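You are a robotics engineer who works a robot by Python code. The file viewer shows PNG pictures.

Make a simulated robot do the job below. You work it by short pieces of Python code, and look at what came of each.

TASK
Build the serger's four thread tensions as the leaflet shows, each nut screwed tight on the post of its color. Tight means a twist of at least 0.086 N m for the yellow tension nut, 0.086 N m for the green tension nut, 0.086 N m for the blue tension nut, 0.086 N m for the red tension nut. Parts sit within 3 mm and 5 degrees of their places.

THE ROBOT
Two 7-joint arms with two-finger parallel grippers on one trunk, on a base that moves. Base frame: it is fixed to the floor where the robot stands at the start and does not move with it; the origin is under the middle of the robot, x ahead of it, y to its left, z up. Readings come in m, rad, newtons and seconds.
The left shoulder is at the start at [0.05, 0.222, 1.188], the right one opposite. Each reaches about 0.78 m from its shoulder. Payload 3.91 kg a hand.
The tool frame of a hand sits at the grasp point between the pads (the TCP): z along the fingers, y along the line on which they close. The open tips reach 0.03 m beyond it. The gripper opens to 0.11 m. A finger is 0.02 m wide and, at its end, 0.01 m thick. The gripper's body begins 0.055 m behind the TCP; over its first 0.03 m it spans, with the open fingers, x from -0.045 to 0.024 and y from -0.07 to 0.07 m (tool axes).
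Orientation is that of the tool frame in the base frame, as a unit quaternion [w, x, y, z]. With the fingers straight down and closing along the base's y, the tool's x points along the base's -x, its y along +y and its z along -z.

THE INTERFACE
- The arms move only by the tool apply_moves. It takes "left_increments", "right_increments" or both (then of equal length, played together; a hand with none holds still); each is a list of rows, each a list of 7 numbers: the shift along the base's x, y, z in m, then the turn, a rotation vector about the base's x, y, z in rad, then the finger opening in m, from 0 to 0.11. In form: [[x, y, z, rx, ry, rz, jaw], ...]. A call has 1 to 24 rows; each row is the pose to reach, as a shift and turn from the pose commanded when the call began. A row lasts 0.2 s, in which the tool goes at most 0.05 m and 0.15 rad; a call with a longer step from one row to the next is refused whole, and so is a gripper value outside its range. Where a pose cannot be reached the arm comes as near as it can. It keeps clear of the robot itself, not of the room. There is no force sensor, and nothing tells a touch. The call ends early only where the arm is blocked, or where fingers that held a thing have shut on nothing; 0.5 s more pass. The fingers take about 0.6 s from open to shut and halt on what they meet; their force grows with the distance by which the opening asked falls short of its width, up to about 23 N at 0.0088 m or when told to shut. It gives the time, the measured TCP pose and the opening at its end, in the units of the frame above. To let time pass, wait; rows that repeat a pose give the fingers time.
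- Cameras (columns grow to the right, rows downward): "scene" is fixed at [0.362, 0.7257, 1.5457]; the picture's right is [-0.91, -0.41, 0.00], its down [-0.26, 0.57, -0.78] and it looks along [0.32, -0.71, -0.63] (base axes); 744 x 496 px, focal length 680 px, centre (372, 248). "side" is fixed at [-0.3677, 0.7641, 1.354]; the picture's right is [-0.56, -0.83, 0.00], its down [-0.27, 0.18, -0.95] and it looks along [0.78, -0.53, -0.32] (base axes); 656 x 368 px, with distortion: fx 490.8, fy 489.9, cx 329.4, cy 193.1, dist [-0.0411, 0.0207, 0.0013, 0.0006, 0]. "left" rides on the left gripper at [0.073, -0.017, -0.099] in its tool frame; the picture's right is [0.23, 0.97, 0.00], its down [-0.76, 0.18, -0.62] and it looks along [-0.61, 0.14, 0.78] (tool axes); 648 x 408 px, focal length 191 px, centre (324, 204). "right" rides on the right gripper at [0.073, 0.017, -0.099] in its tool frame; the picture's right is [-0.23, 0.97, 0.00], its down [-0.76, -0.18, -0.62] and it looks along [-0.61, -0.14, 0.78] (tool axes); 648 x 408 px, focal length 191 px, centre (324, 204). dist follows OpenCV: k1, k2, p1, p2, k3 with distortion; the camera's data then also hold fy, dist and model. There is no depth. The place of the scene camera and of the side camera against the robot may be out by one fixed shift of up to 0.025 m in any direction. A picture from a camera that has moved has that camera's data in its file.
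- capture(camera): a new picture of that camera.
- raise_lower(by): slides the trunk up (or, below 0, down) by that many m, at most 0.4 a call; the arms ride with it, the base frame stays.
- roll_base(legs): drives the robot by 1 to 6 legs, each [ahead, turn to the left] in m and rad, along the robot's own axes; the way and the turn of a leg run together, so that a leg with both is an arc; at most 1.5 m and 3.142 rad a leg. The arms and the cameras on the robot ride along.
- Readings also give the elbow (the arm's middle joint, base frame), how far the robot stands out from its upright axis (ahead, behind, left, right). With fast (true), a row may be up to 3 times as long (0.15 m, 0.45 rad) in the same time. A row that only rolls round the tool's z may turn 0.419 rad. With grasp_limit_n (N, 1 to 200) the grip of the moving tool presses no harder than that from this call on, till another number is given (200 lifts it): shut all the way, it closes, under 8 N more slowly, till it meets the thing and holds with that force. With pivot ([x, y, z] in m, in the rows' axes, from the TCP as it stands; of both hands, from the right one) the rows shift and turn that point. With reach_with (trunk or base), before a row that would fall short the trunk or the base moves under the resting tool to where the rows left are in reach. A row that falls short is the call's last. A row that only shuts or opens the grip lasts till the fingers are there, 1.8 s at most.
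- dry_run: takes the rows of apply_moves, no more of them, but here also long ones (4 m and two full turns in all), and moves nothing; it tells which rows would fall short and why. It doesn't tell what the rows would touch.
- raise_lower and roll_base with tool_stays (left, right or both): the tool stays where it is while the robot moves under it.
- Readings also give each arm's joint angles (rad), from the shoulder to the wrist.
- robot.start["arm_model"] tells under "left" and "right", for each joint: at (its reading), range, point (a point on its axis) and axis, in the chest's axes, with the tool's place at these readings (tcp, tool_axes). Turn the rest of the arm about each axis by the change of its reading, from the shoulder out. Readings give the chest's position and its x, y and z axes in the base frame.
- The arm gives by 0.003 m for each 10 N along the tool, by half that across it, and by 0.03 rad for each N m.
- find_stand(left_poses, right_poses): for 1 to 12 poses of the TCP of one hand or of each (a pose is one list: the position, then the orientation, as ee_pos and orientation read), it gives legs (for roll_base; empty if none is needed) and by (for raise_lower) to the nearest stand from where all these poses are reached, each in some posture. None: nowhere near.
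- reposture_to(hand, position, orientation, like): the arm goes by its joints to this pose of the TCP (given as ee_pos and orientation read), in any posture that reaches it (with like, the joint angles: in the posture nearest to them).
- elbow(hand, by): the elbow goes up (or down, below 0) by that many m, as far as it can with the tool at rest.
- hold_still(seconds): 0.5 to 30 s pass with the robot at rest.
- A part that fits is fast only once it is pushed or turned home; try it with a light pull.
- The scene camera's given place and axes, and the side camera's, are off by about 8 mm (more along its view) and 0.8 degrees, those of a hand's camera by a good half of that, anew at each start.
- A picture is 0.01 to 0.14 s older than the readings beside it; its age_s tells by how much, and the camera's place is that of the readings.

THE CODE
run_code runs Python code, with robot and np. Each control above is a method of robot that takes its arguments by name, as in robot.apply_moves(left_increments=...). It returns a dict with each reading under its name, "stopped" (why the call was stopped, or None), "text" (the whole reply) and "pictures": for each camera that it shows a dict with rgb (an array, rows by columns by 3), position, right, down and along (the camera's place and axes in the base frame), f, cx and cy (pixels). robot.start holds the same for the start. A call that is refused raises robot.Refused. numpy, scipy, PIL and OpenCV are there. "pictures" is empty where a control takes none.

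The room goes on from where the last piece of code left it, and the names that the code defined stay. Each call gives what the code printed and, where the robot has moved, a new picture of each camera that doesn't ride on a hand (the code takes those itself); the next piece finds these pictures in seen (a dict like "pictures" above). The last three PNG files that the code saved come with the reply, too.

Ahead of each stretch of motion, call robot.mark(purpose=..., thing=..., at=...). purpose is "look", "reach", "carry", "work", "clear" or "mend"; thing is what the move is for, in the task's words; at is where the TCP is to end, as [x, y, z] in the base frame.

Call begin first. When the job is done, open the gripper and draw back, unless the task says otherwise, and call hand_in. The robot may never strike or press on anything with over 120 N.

Request:
begin()

```text
The code runs in /workdir/runs/start0.
clock: 0.0
left_ee_pos: [0.3788, 0.1384, 1.1691]
left_orientation: [0.0, -0.001, 1.0, -0.002]
left_width: 0.1102
left_joint angles: [1.808, 0.667, -1.272, 1.871, -1.243, 1.929, -1.847]
left_elbow: [0.2881, 0.3946, 1.2495]
right_ee_pos: [0.2399, -0.1459, 1.1049]
right_orientation: [-0.001, 0.001, 1.0, 0.0]
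right_width: 0.11
right_joint angles: [1.443, 0.696, -0.923, 2.473, -1.168, 1.99, -1.309]
right_elbow: [0.2886, -0.3983, 1.1692]
trunk travel left (down, up): [-0.43, 0.052]
robot x, y, heading: [0.004, -0.001, -0.002]
stands out: [0.424, 0.293, 0.457, 0.472]
chest position: [-0.0004, -0.0008, 1.1887]
chest axes: [[1.0, 0.0, 0.0], [0.0, 1.0, 0.0], [0.0, 0.0, 1.0]]
at 0 s; pictures: scene, side
```

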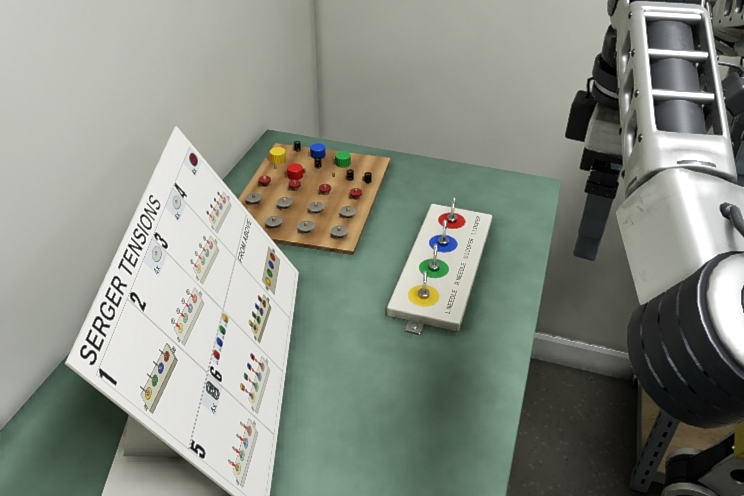

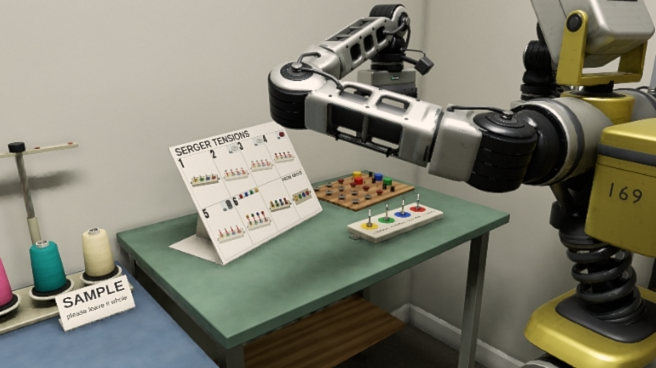

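```python
from PIL import Image
import cv2, json
def save(p,name,scale=1,crop=None):
    im=Image.fromarray(p['rgb'] if isinstance(p,dict) else p)
    if crop: im=im.crop(crop)
    if scale!=1: im=im.resize((int(im.width*scale),int(im.height*scale)),Image.LANCZOS)
    im.save(name)
def cap(c):
    r=robot.capture(camera=c)
    return r['pictures'][c]
print(robot.start.keys())
print(robot.start['arm_model'])
P0={c:cap(c) for c in ['scene','side','left','right']}
for c in P0:
    print(c,{k:v for k,v in P0[c].items() if k!='rgb'})
save(P0['left'],'l.png',2);save(P0['right'],'r.png',2);save(P0['scene'],'s.png',3,(50,110,330,496))
```

```text
dict_keys(['stopped', 'text', 'clock', 'left_ee_pos', 'left_orientation', 'left_width', 'left_joint angles', 'left_elbow', 'right_ee_pos', 'right_orientation', 'right_width', 'right_joint angles', 'right_elbow', 'trunk travel left (down, up)', 'robot x, y, heading', 'stands out', 'chest position', 'chest axes', 'pictures', 'arm_model'])
{'left': {'at': [1.80799, 0.66602, -1.27182, 1.87012, -1.24198, 1.92911, -1.84708], 'range': [[-1.15192, 2.96706], [-0.40143, 2.56563], [-2.56563, 2.56563], [0.03491, 2.51327], [-2.86234, 2.86234], [-2.00713, 2.00713], [-3.00197, 3.00197]], 'point': [[0.05, 0.1578, 0.0], [0.05, 0.2222, 0.0], [0.1182, 0.2774, 0.0165], [0.2875, 0.3911, 0.0635], [0.3288, 0.3155, 0.1019], [0.3791, 0.1392, 0.1708], [0.3791, 0.1391, 0.1158]], 'axis': [[0.0, -1.0, 0.0], [-0.235, 0.0, 0.972], [-0.7643, -0.6179, -0.1848], [0.4015, -0.2316, -0.8861], [-0.2569, 0.9002, -0.3517], [0.9617, 0.2743, -0.0003], [0.0, 0.0011, 1.0]], 'slides': [False, False, False, False, False, False, False], 'tcp': [0.3791, 0.139, -0.0192], 'tool_axes': [[-1.0, -0.0015, 0.0], [-0.0015, 1.0, -0.0011], [0.0, -0.0011, -1.0]]}, 'right': {'at': [1.44321, 0.69656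, -0.92258, 2.47348, -1.16693, 1.9902, -1.30882], 'range': [[-1.15192, 2.96706], [-0.40143, 2.56563], [-2.56563, 2.56563], [0.03491, 2.51327], [-2.86234, 2.86234], [-2.00713, 2.00713], [-3.00197, 3.00197]], 'point': [[0.05, -0.1578, 0.0], [0.05, -0.2222, 0.0], [0.1179, -0.2795, -0.0087], [0.2881, -0.4009, -0.0184], [0.285, -0.318, 0.0263], [0.2389, -0.1451, 0.1061], [0.2389, -0.1451, 0.0511]], 'axis': [[0.0, -1.0, 0.0], [-0.1273, 0.0, -0.9919], [0.7608, -0.6416, -0.0976], [-0.2828, -0.4631, 0.84], [-0.2353, 0.8825, 0.4073], [-0.9662, -0.2578, 0.0004], [-0.0004, 0.0, -1.0]], 'slides': [False, False, False, False, False, False, False], 'tcp': [0.2388, -0.1451, -0.0839], 'tool_axes': [[-1.0, 0.0012, 0.0004], [0.0012, 1.0, 0.0], [-0.0004, 0.0, -1.0]]}}
scene {'position': array([0.362 , 0.7257, 1.5457]), 'right': array([-0.9118, -0.4106,  0.    ]), 'down': array([-0.2579,  0.5727, -0.7781]), 'along': array([ 0.3195, -0.7095, -0.6281]), 'f': 680.4, 'cx': 372.0, 'cy': 248.0, 'age_s': 0.047}
side {'position': array([-0.3677,  0.7641,  1.354 ]), 'right': array([-0.561 , -0.8278,  0.    ]), 'down': array([-0.2675,  0.1813, -0.9463]), 'along': array([ 0.7834, -0.5309, -0.3232]), 'f': 490.8, 'cx': 329.4, 'cy': 193.1, 'fy': 489.9, 'dist': array([-0.0411,  0.0207,  0.0013,  0.0006,  0.    ]), 'model': 'radial', 'age_s': 0.094}
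left {'position': array([0.3055, 0.1212, 1.2687]), 'right': array([-0.2275,  0.9738, -0.0014]), 'down': array([0.7618, 0.1789, 0.6226]), 'along': array([ 0.6066,  0.1406, -0.7825]), 'f': 191.2, 'cx': 324.0, 'cy': 204.0, 'age_s': 0.015}
right {'position': array([ 0.1651, -0.1285,  1.2025]), 'right': array([ 0.2276,  0.9738, -0.    ]), 'down': array([ 0.7618, -0.1781,  0.623 ]), 'along': array([ 0.6066, -0.1418, -0.7822]), 'f': 191.2, 'cx': 324.0, 'cy': 204.0, 'age_s': 0.034}
at 0 s; pictures: l.png, r.png, s.png
```

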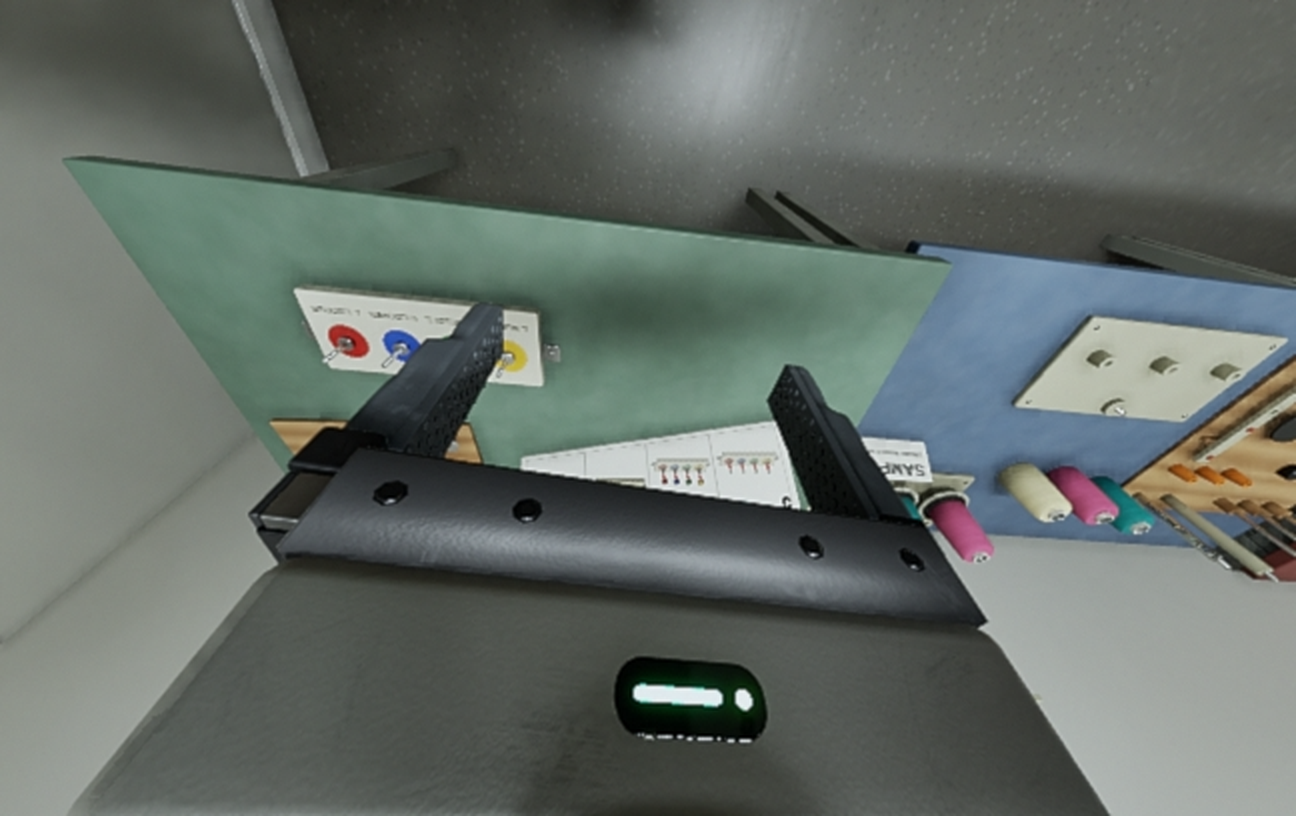

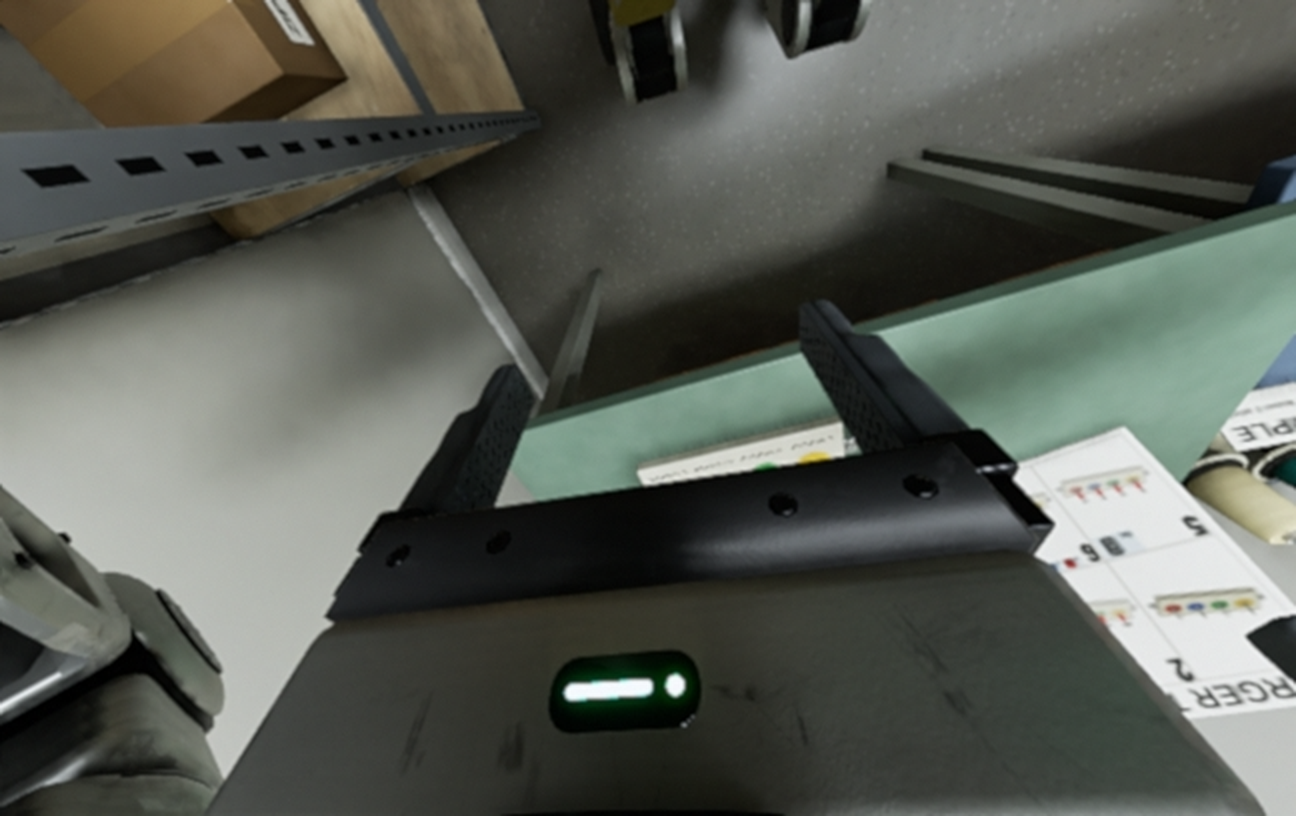

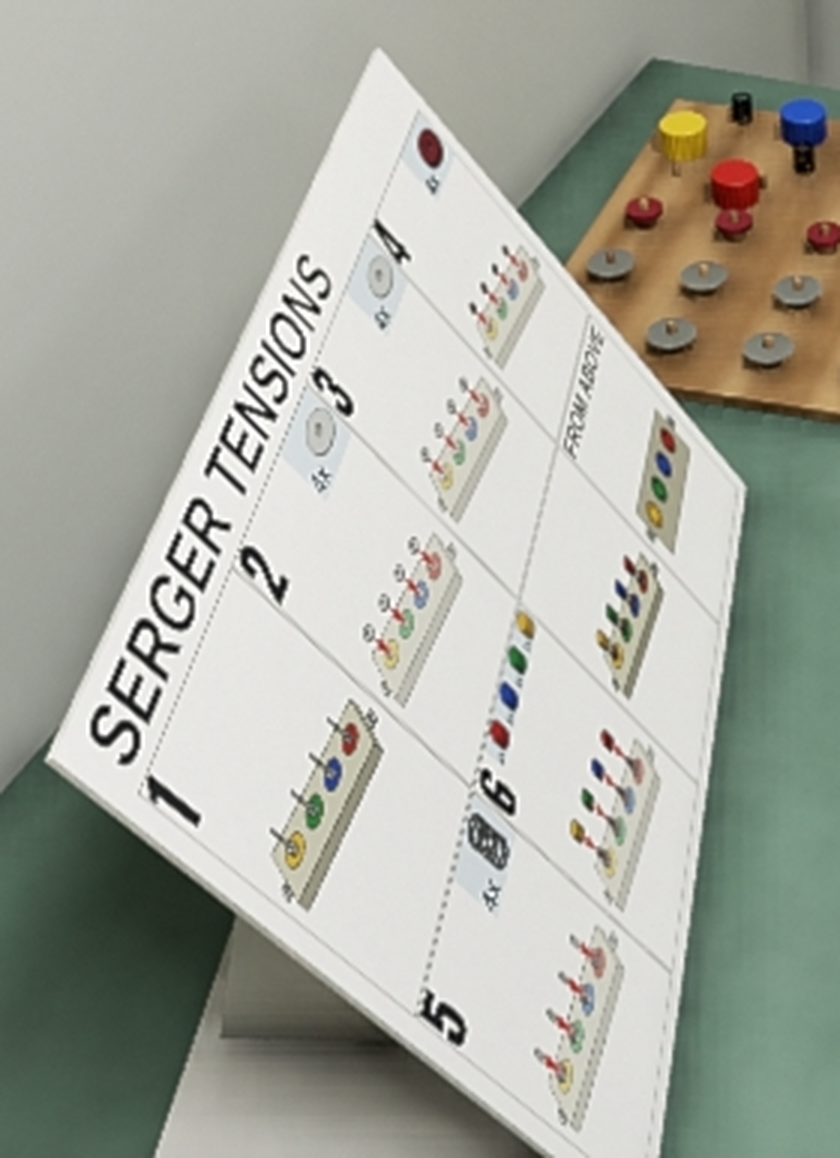

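```python
def capavg(c,n=6):
    ps=[cap(c) for _ in range(n)]
    p=dict(ps[-1]); p['f32']=np.mean([q['rgb'].astype(np.float32) for q in ps],0); p['rgb']=np.clip(p['f32']+.5,0,255).astype(np.uint8)
    return p
S=capavg('scene',10); D=capavg('side',10)
save(S,'a.png',7,(230,130,400,260))
save(S,'b.png',7,(375,185,505,345))
src=np.float32([[66,363],[176,126],[299,273],[262,525]])
M=cv2.getPerspectiveTransform(src,np.float32([[0,0],[1500,0],[1500,1000],[0,1000]]))
save(cv2.warpPerspective(S['rgb'],M,(1500,1000),flags=cv2.INTER_CUBIC),'c.png')
```

```text
at 0 s; pictures: a.png, b.png, c.png
```

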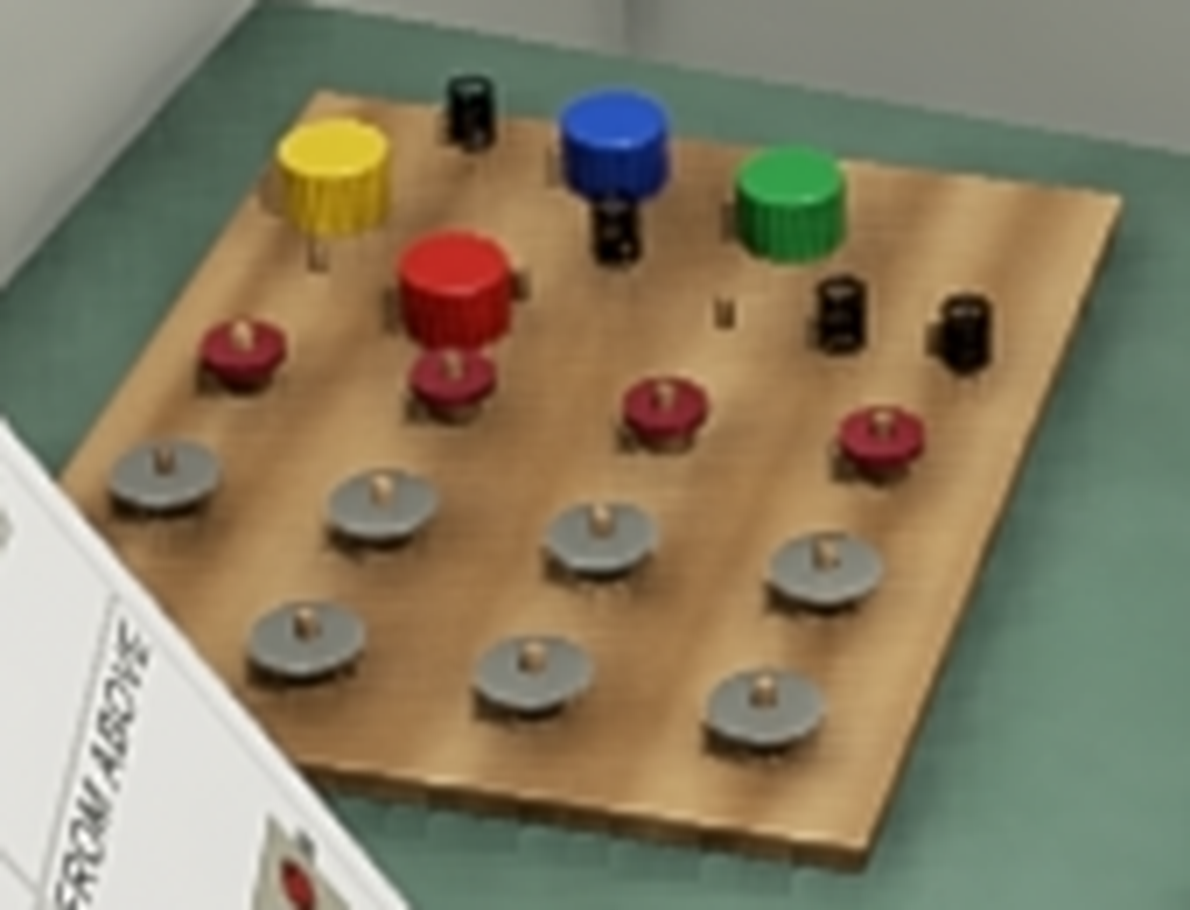

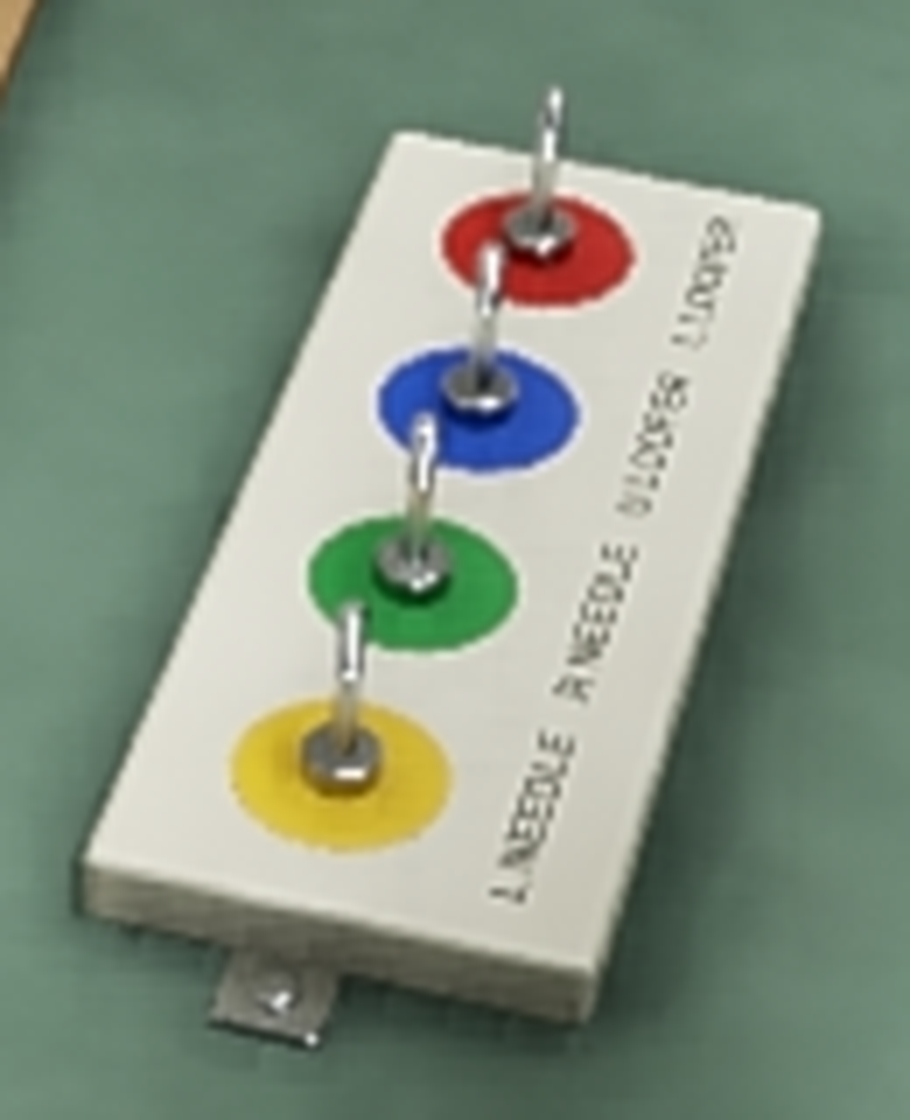

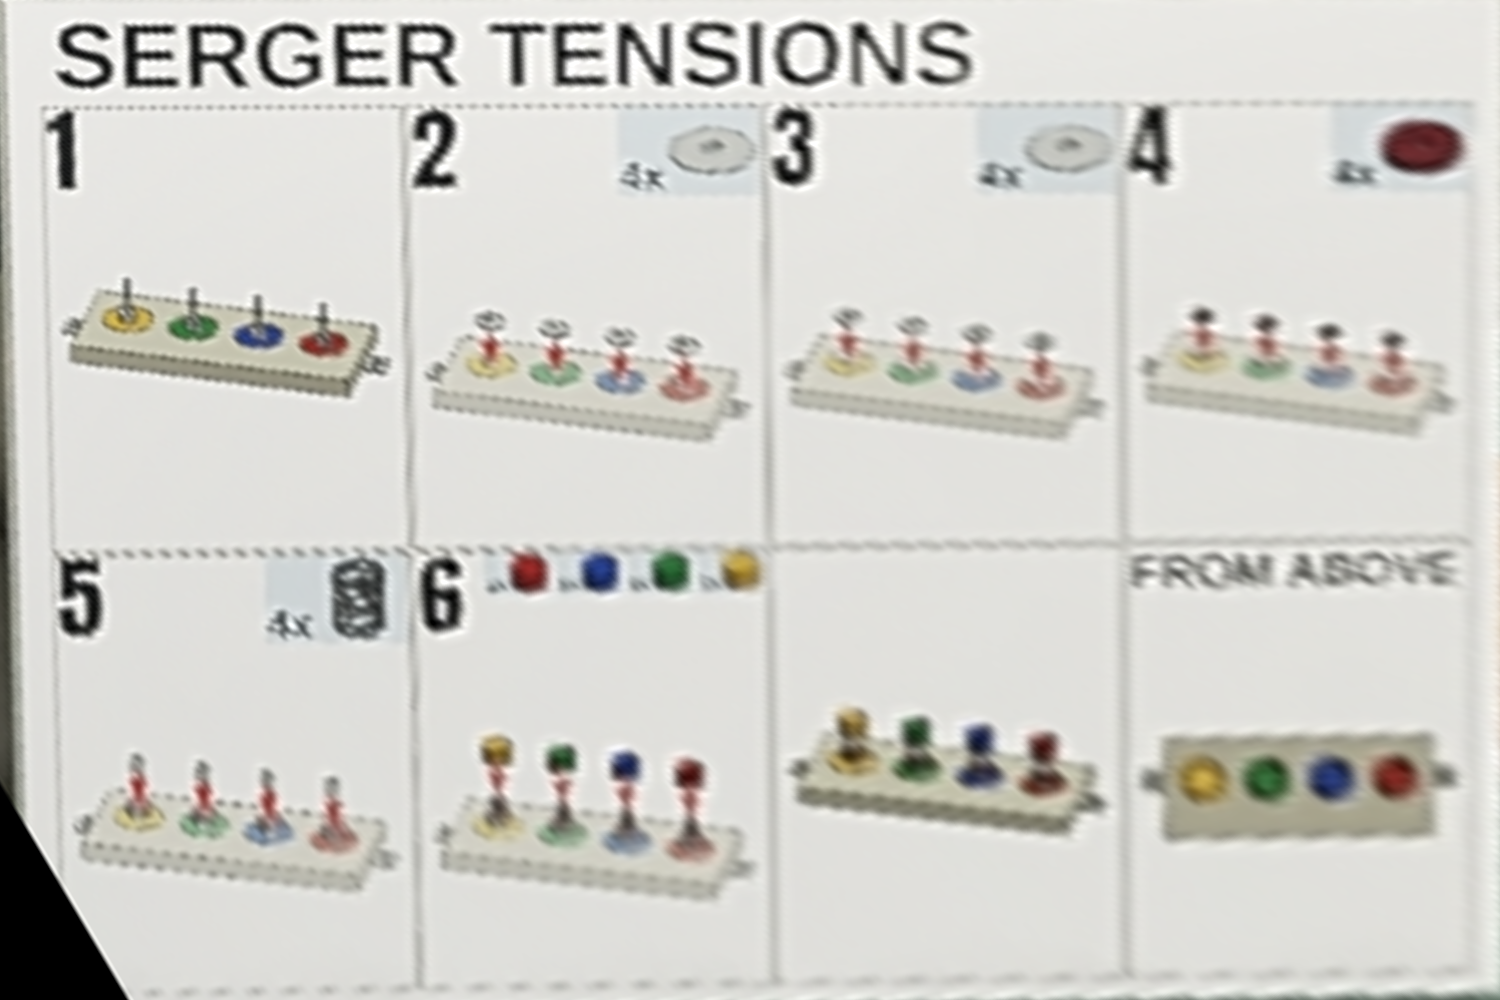

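```python
save(D,'a.png',9,(300,160,455,250))
L0=capavg('left',6); R0=capavg('right',6)
save(L0,'b.png',7,(120,125,300,245))
save(D,'c.png',6,(150,110,340,275))
```

```text
at 0 s; pictures: a.png, b.png, c.png
```

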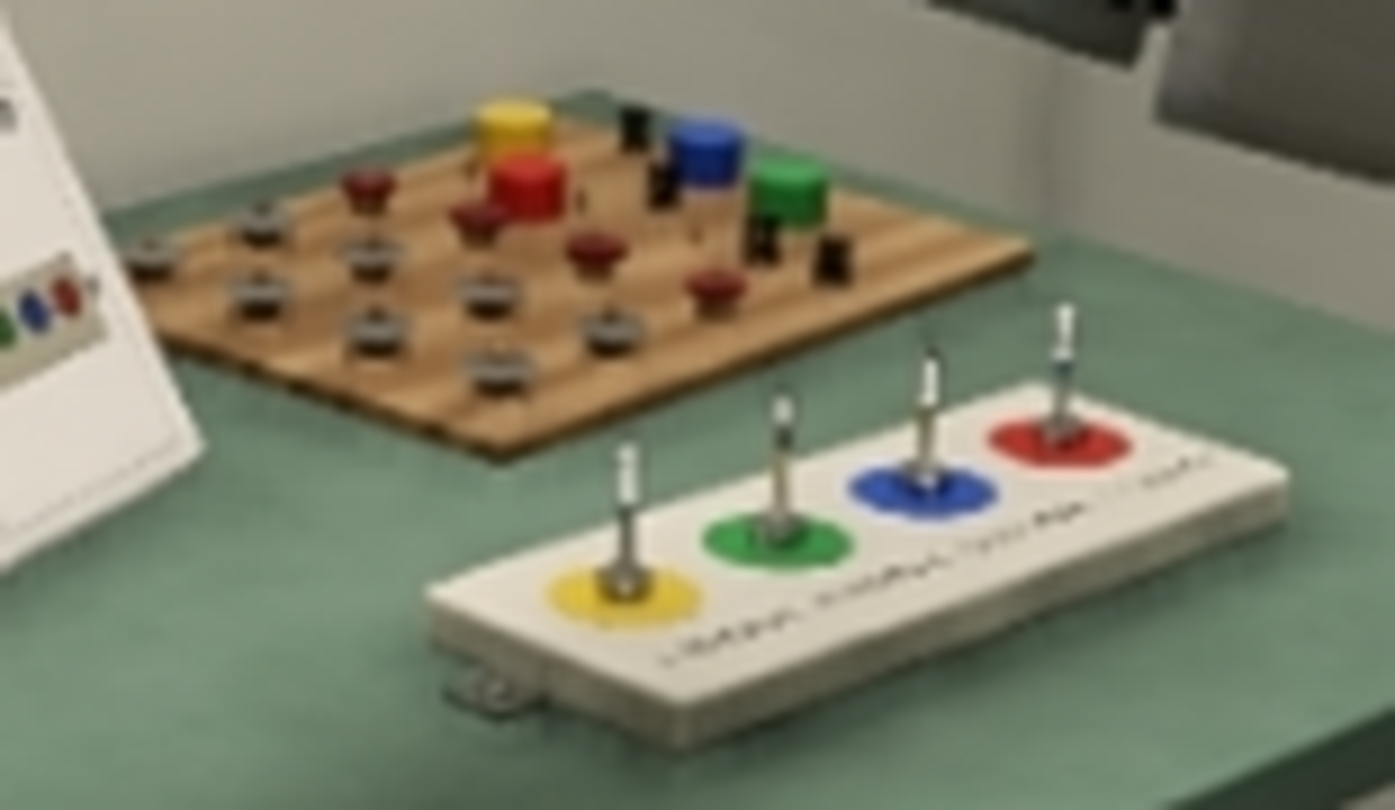

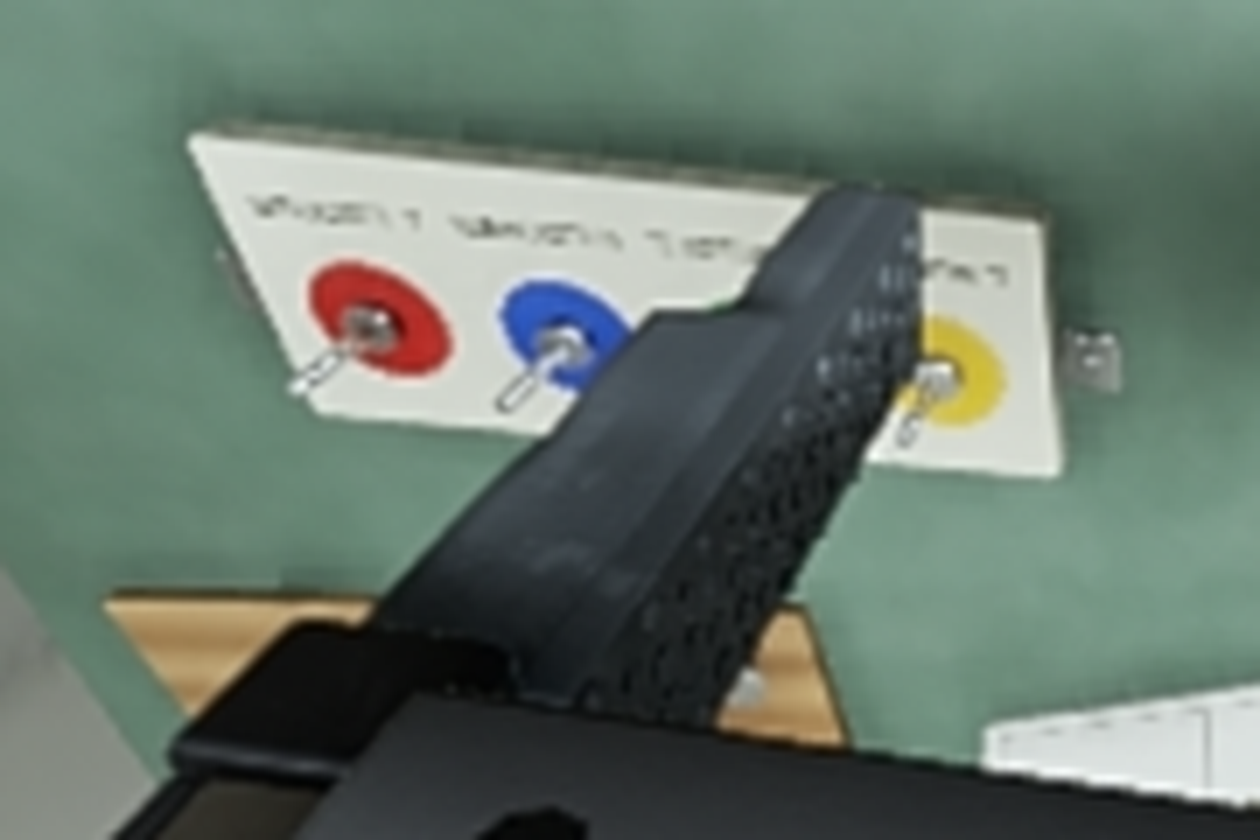

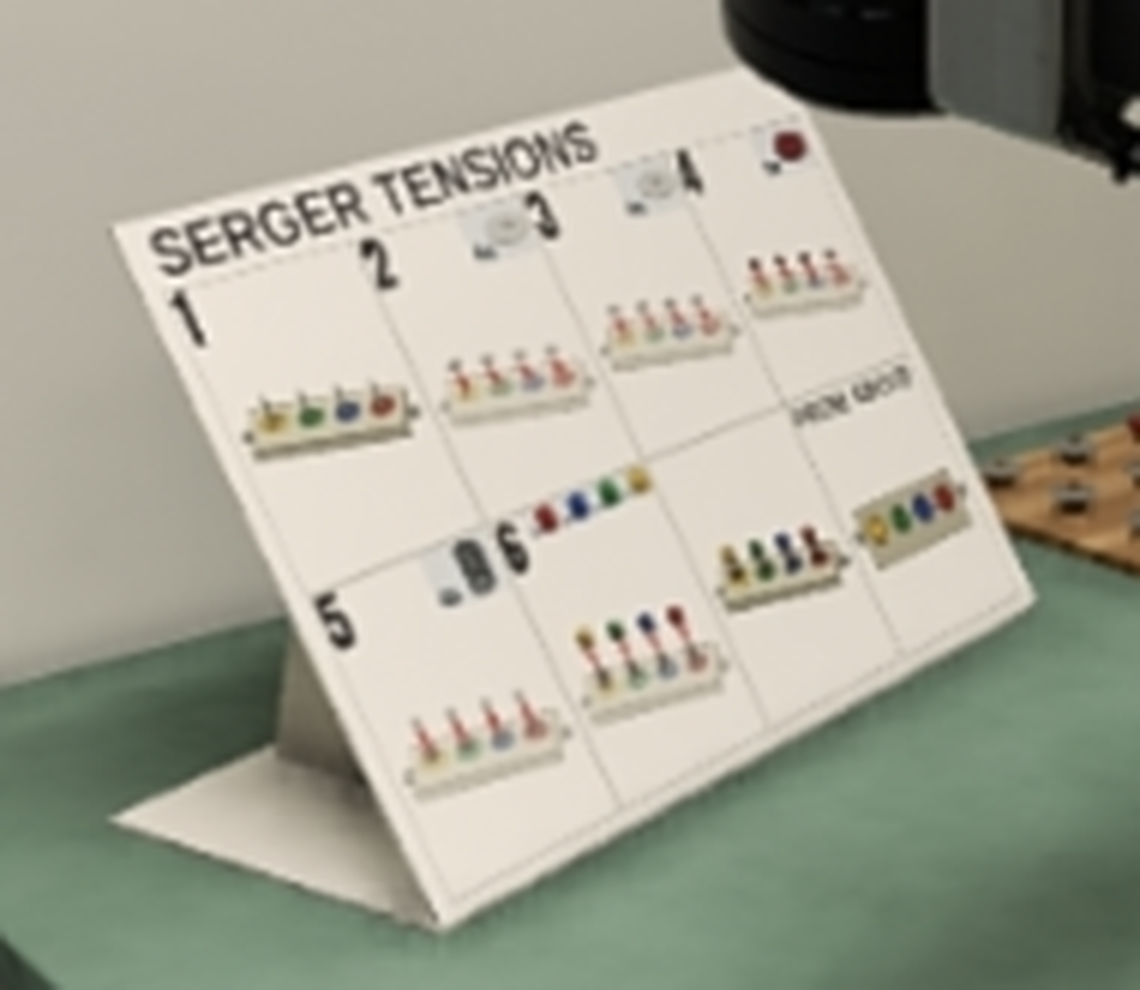

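```python
from scipy.spatial.transform import Rotation as Rot
from scipy.optimize import least_squares
np.set_printoptions(precision=4,suppress=True,linewidth=150)
def camR(p): 
    R=np.array([p['right'],p['down'],p['along']]).T
    u,s,vt=np.linalg.svd(R); return u@vt
def ray(p,uv):
    x=(uv[0]-p['cx'])/p['f']; y=(uv[1]-p['cy'])/p.get('fy',p['f'])
    if 'dist' in p:
        x,y=cv2.undistortPoints(np.array([[[x,y]]],float),np.eye(3),np.array(p['dist']))[0,0]
    d=camR(p)@np.array([x,y,1.]); return np.array(p['position']),d/np.linalg.norm(d)
def proj(p,X):
    X=np.asarray(X,float); c=(X-p['position'])@camR(p); x=c[...,0]/c[...,2]; y=c[...,1]/c[...,2]
    if 'dist' in p:
        k1,k2,p1,p2,k3=p['dist']; r2=x*x+y*y; k=1+k1*r2+k2*r2*r2
        x,y=x*k+2*p1*x*y+p2*(r2+2*x*x), y*k+p1*(r2+2*y*y)+2*p2*x*y
    return np.stack([p['cx']+p['f']*x,p['cy']+p.get('fy',p['f'])*y],-1)
def tri(obs):
    A=np.zeros((3,3));b=np.zeros(3);rs=[ray(p,uv) for p,uv in obs]
    for o,d in rs:
        M=np.eye(3)-np.outer(d,d);A+=M;b+=M@o
    X=np.linalg.solve(A,b)
    return X,[round(float(np.linalg.norm(np.cross(X-o,d))),4) for o,d in rs]
def onz(p,uv,z):
    o,d=ray(p,uv); return o+d*(z-o[2])/d[2]
sa=lambda x,y:(230+x/7,130+y/7); sb=lambda x,y:(375+x/7,185+y/7); da=lambda x,y:(300+x/9,160+y/9); la=lambda x,y:(120+x/7,125+y/7)
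F={ 'ringY':(sb(341,774),da(626,596),la(948,370)),'ringG':(sb(413,582),da(778,540),None),'ringB':(sb(479,408),da(924,490),la(568,336)),'ringR':(sb(539,249),da(1060,441),la(381,318)),
'tipY':(sb(352,606),da(628,446),la(904,440)),'tipG':(sb(425,417),da(783,397),None),'tipB':(sb(491,245),da(931,350),la(505,405)),'tipR':(sb(553,92),da(1066,305),la(296,388)),
'pc1':(sb(84,860),da(427,595),la(1061,476)),'pc2':(sb(598,970),da(681,702),la(1044,222)),'pc3':(sb(822,210),da(1290,473),la(188,135)),'pc4':(sb(395,130),da(1033,382),la(316,412)),
'bc1':(sa(866,848),da(503,447),la(803,606)),'bc2':(sa(1123,197),da(1036,246),la(104,600)),
'nutY':(sa(334,150),da(513,116),None),'nutB':(sa(615,120),da(706,135),None),'nutG':(sa(791,177),da(789,173),None),'nutR':(sa(454,263),da(527,170),None),
'd00':(sa(764,708),da(498,367),None),'d01':(sa(533,673),da(376,328),None),'d02':(sa(306,638),da(259,292),None),
'd10':(sa(826,570),da(610,327),None),'d11':(sa(601,538),da(490,291),None),'d12':(sa(382,506),da(372,256),None),'d13':(sa(164,475),da(260,222),None),
'f0':(sa(882,434),da(716,286),None),'f1':(sa(665,405),da(596,250),None),'f2':(sa(453,376),da(480,217),None),'f3':(sa(243,346),da(369,184),None),
's0':(sa(965,335),da(832,262),None),'s1':(sa(840,315),da(762,243),None),'s2':(sa(616,230),da(664,186),None),'s3':(sa(471,114),da(634,130),None),
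'leafTR':((176,126),(150+770/6,110+62/6),None),'leafBR':((299,273),da(205,447),la(985,728)),'leafTL':((66,363),(150+110/6,110+225/6),None)}
for k,(s,d,l) in F.items():
    X,e=tri([(S,s),(D,d)])
    print(k,X,e, *(tri([(S,s),(D,d),(L0,l)]) if l else ()))
```

```text
ringY [ 0.6069 -0.0237  0.8256] [0.0073, 0.0073] [ 0.5957 -0.0036  0.838 ] [0.0075, 0.0138, 0.0087]
ringG [ 0.6149 -0.0916  0.826 ] [0.0072, 0.0072]
ringB [ 0.6232 -0.161   0.8249] [0.0072, 0.0072] [ 0.6149 -0.1419  0.834 ] [0.0056, 0.0134, 0.0091]
ringR [ 0.6312 -0.2293  0.8248] [0.0073, 0.0073] [ 0.6234 -0.2094  0.8331] [0.0052, 0.0139, 0.01]
tipY [ 0.607  -0.0233  0.875 ] [0.0069, 0.0069] [ 0.5965 -0.0047  0.8854] [0.0072, 0.0128, 0.0081]
tipG [ 0.6155 -0.0923  0.8741] [0.0067, 0.0067]
tipB [ 0.6242 -0.1623  0.873 ] [0.0068, 0.0068] [ 0.6146 -0.1407  0.8822] [0.0059, 0.014, 0.0102]
tipR [ 0.6314 -0.2289  0.8733] [0.0069, 0.0069] [ 0.6241 -0.2095  0.8805] [0.0046, 0.0136, 0.01]
pc1 [0.6499 0.0207 0.8214] [0.0076, 0.0076] [0.6373 0.0403 0.8348] [0.0079, 0.0139, 0.0083]
pc2 [0.535  0.0127 0.8264] [0.0066, 0.0066] [0.5273 0.0291 0.8371] [0.0063, 0.0123, 0.0077]
pc3 [ 0.5707 -0.2765  0.8229] [0.0065, 0.0065] [ 0.5655 -0.2591  0.8291] [0.0038, 0.0128, 0.01]
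pc4 [ 0.6844 -0.2676  0.822 ] [0.0074, 0.0074] [ 0.6756 -0.2466  0.8305] [0.005, 0.0142, 0.0103]
bc1 [ 0.7616 -0.0938  0.811 ] [0.0071, 0.0071] [ 0.7447 -0.0695  0.8246] [0.0083, 0.0143, 0.0098]
bc2 [ 0.8248 -0.4037  0.8089] [0.0072, 0.0072] [ 0.8132 -0.3774  0.8188] [0.004, 0.0157, 0.0125]
nutY [ 1.0347 -0.3051  0.8272] [0.0073, 0.0073]
nutB [ 0.9672 -0.3533  0.8276] [0.0071, 0.0071]
nutG [ 0.9045 -0.344   0.8289] [0.0072, 0.0072]
nutR [ 0.9723 -0.2651  0.8269] [0.0069, 0.0069]
d00 [ 0.8032 -0.1225  0.8217] [0.0076, 0.0076]
d01 [ 0.8638 -0.1126  0.8208] [0.0076, 0.0076]
d02 [ 0.9248 -0.1028  0.8195] [0.0074, 0.0074]
d10 [ 0.8149 -0.1823  0.8216] [0.0075, 0.0075]
d11 [ 0.8769 -0.1741  0.8193] [0.0078, 0.0078]
d12 [ 0.9374 -0.1634  0.8188] [0.0075, 0.0075]
d13 [ 0.9989 -0.1532  0.8178] [0.0077, 0.0077]
f0 [ 0.828  -0.2434  0.8223] [0.0069, 0.0069]
f1 [ 0.889  -0.2342  0.8211] [0.0075, 0.0075]
f2 [ 0.9499 -0.2243  0.82  ] [0.0075, 0.0075]
f3 [ 1.0114 -0.2145  0.8193] [0.0077, 0.0077]
s0 [ 0.8294 -0.3012  0.8201] [0.0075, 0.0075]
s1 [ 0.8671 -0.2987  0.818 ] [0.0073, 0.0073]
s2 [ 0.9464 -0.3141  0.8176] [0.0077, 0.0077]
s3 [ 1.018  -0.3561  0.8163] [0.0076, 0.0076]
leafTR [0.9693 0.0518 1.0753] [0.0035, 0.0035]
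leafBR [ 0.8203 -0.0083  0.8099] [0.0088, 0.0088] [0.8031 0.0125 0.8239] [0.0087, 0.0147, 0.008]
leafTL [0.7845 0.4535 1.0793] [0.0084, 0.0084]
at 0 s; pictures: none, as the robot has not moved
```

```python
print('table corner right front',tri([(S,(560,179)),(D,(510,214)),(L0,(32,79.5))]))
print('table corner left front',tri([(D,(222,337)),(L0,(475,132))]))
print('table corner right back',tri([(S,(268,129.5)),(D,da(592,88))]))
for n,uv in [('wheel1',(328,50)),('wheel2',(410,25)),('legR',(299,135)),('legL',(446,85)),('rackfoot',(269,60)),('wallbase1',(212,92)),('wallbase2',(275,195))]:
    print(n,onz(R0,uv,0))
for n,uv in [('legR',(227,79)),('legL',(377,96)),('wall',(135,0)),('wall',(164,86))]:
    print(n,onz(L0,uv,0))
qd=[0,0,1,0]
for pts in ([[0.6,0,0.87],[0.62,-0.21,0.87],[1.02,-0.29,0.86],[1.0,-0.34,0.86],[0.97,-0.07,0.86]],):
    print(robot.find_stand(right_poses=[p+qd for p in pts]))
    print(robot.find_stand(left_poses=[p+qd for p in pts]))
save(D,'a.png',2.5); save(S,'b.png',2)
```

```text
table corner right front (array([ 0.4864, -0.4734,  0.7997]), [0.0033, 0.0129, 0.0105])
table corner left front (array([0.3696, 0.4991, 0.8151]), [0.0025, 0.0025])
table corner right back (array([ 1.1326, -0.4241,  0.796 ]), [0.0079, 0.0079])
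wheel1 [ 0.1631 -0.1079  0.    ]
wheel2 [0.1615 0.2791 0.    ]
legR [ 0.5257 -0.3731  0.    ]
legL [ 0.4506  0.4783 -0.    ]
rackfoot [ 0.1338 -0.405   0.    ]
wallbase1 [ 0.1935 -0.7657  0.    ]
wallbase2 [ 0.9243 -0.6959  0.    ]
legR [ 0.5445 -0.3808  0.    ]
legL [0.4321 0.4672 0.    ]
wall [ 0.3219 -0.7678  0.    ]
wall [ 0.6612 -0.7329  0.    ]
{'stopped': None, 'text': 'legs: None\nby: None', 'legs': None, 'by': None, 'pictures': {}}
{'stopped': None, 'text': 'legs: None\nby: None', 'legs': None, 'by': None, 'pictures': {}}
at 0 s; pictures: scene, side, a.png, b.png
```

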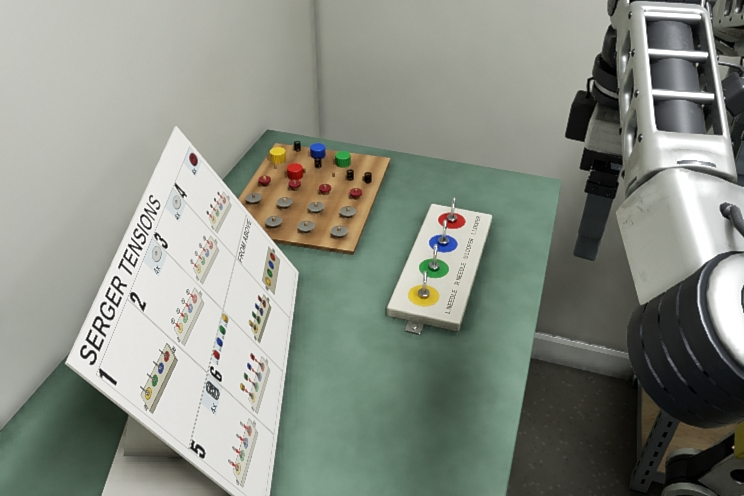

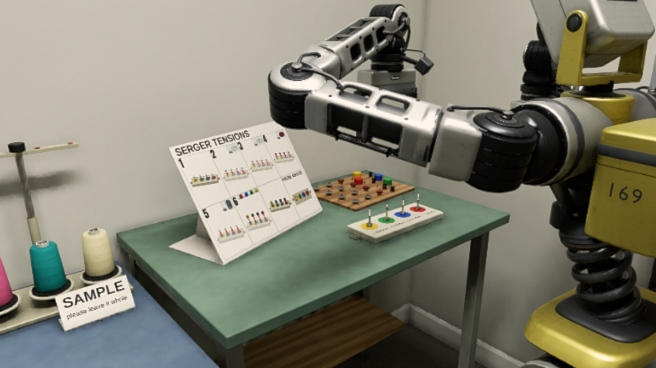

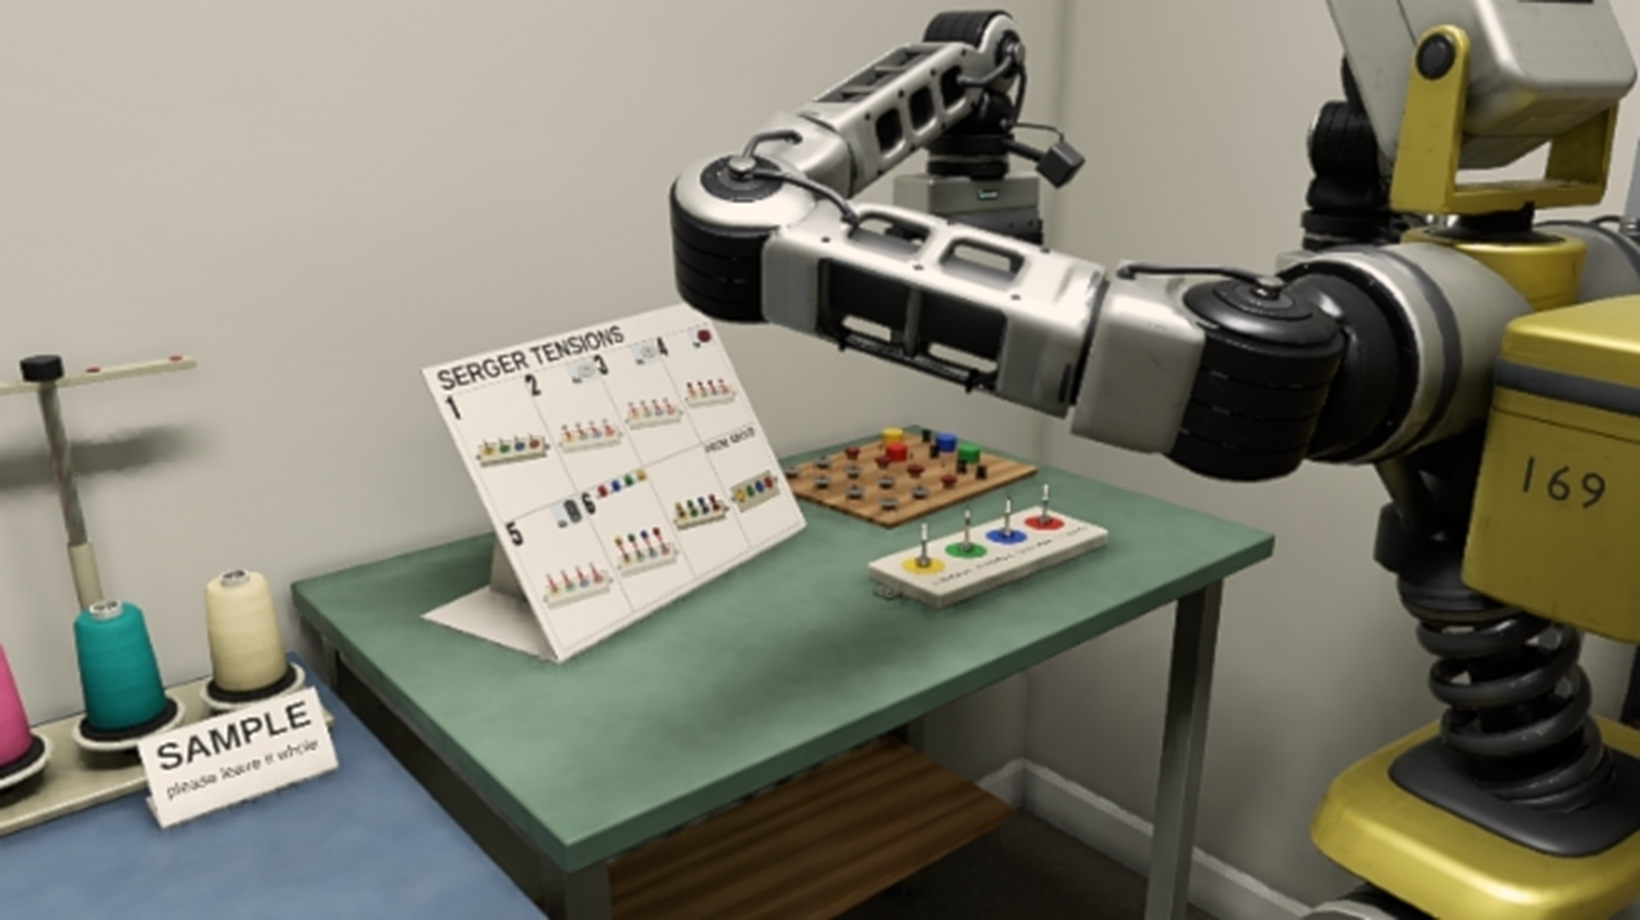

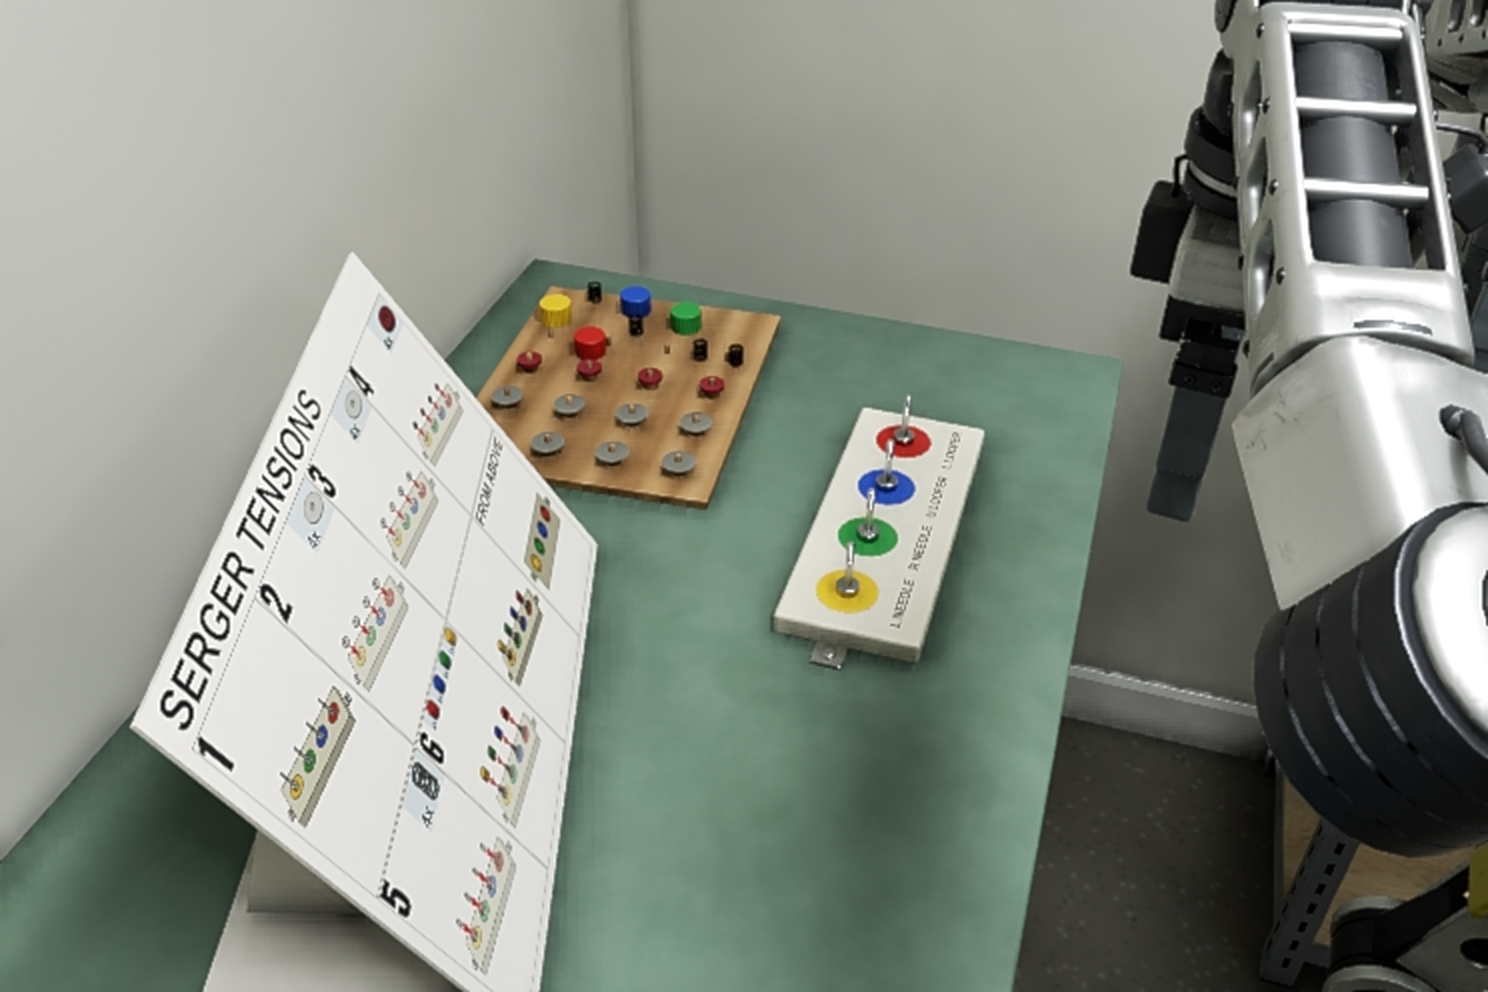

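```python
def draw(p,lines,name,scale=3,crop=None,pts=()):
    im=Image.fromarray(p['rgb']); 
    if crop is None: crop=(0,0,im.width,im.height)
    im=im.crop(crop); im=np.array(im.resize((int(im.width*scale),int(im.height*scale)),Image.BICUBIC))
    for L,col in lines:
        uv=(proj(p,np.array(L))-crop[:2])*scale-0.5
        cv2.polylines(im,[np.round(uv*16).astype(np.int32)],False,col,1,cv2.LINE_AA,4)
    for X,col in pts:
        uv=(proj(p,np.array(X))-crop[:2])*scale-0.5
        cv2.drawMarker(im,(int(round(uv[0])),int(round(uv[1]))),col,cv2.MARKER_CROSS,9,1)
    Image.fromarray(im).save(name); return im
def ony(p,uv,y):
    o,d=ray(p,uv); return o+d*(y-o[1])/d[1]
def onx(p,uv,x):
    o,d=ray(p,uv); return o+d*(x-o[0])/d[0]
print('spring base',ony(D,(604,312),0),'spring top',ony(D,(596,250),0),'neck',ony(D,(595,92),0))
for z in (0.78,0.8,0.82,0.85):
    print(z,'pelvis FL',onz(D,(526,322),z),'FR?',onz(D,(575,288),z))
print('shelf corner',[ony(D,(407,326),y) for y in (-0.33,-0.37,-0.4)])
print('pack',[ony(D,uv,0.15) for uv in [(602,130),(586,235),(655,256)]])
print('rack',ony(D,(651,40),-0.42),onz(S,(640,490),0),ony(S,(670,415),-0.42))
ax=[([[0,0,z],[0,0,z+0.05]],(255,0,0)) for z in np.arange(0.5,1.5,0.1)]
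draw(D,ax+[([[0.15,-0.15,0.8],[0.15,0.15,0.8],[-0.15,0.15,0.8]],(0,255,255))],'a.png',4,(456,100,656,368))
save(R0,'b.png',3,(0,0,500,220))
save(S,'c.png',5,(600,340,744,496))
```

```text
spring base [-0.0472  0.      0.9098] spring top [-0.0153  0.      1.01  ] neck [0.0304 0.     1.2604]
0.78 pelvis FL [ 0.1188 -0.0531  0.78  ] FR? [ 0.1386 -0.2684  0.78  ]
0.8 pelvis FL [ 0.1019 -0.0246  0.8   ] FR? [ 0.121  -0.2324  0.8   ]
0.82 pelvis FL [0.0849 0.0038 0.82  ] FR? [ 0.1034 -0.1964  0.82  ]
0.85 pelvis FL [0.0595 0.0465 0.85  ] FR? [ 0.0769 -0.1425  0.85  ]
shelf corner [array([ 0.7423, -0.33  ,  0.3175]), array([ 0.7828, -0.37  ,  0.2796]), array([ 0.8133, -0.4   ,  0.2512])]
pack [array([-0.0644,  0.15  ,  1.2338]), array([-0.0681,  0.15  ,  1.0931]), array([-0.1532,  0.15  ,  1.0967])]
rack [ 0.1466 -0.42    1.3313] [ 0.1376 -0.4146  0.    ] [ 0.143  -0.42    0.2924]
at 0 s; pictures: a.png, b.png, c.png
```

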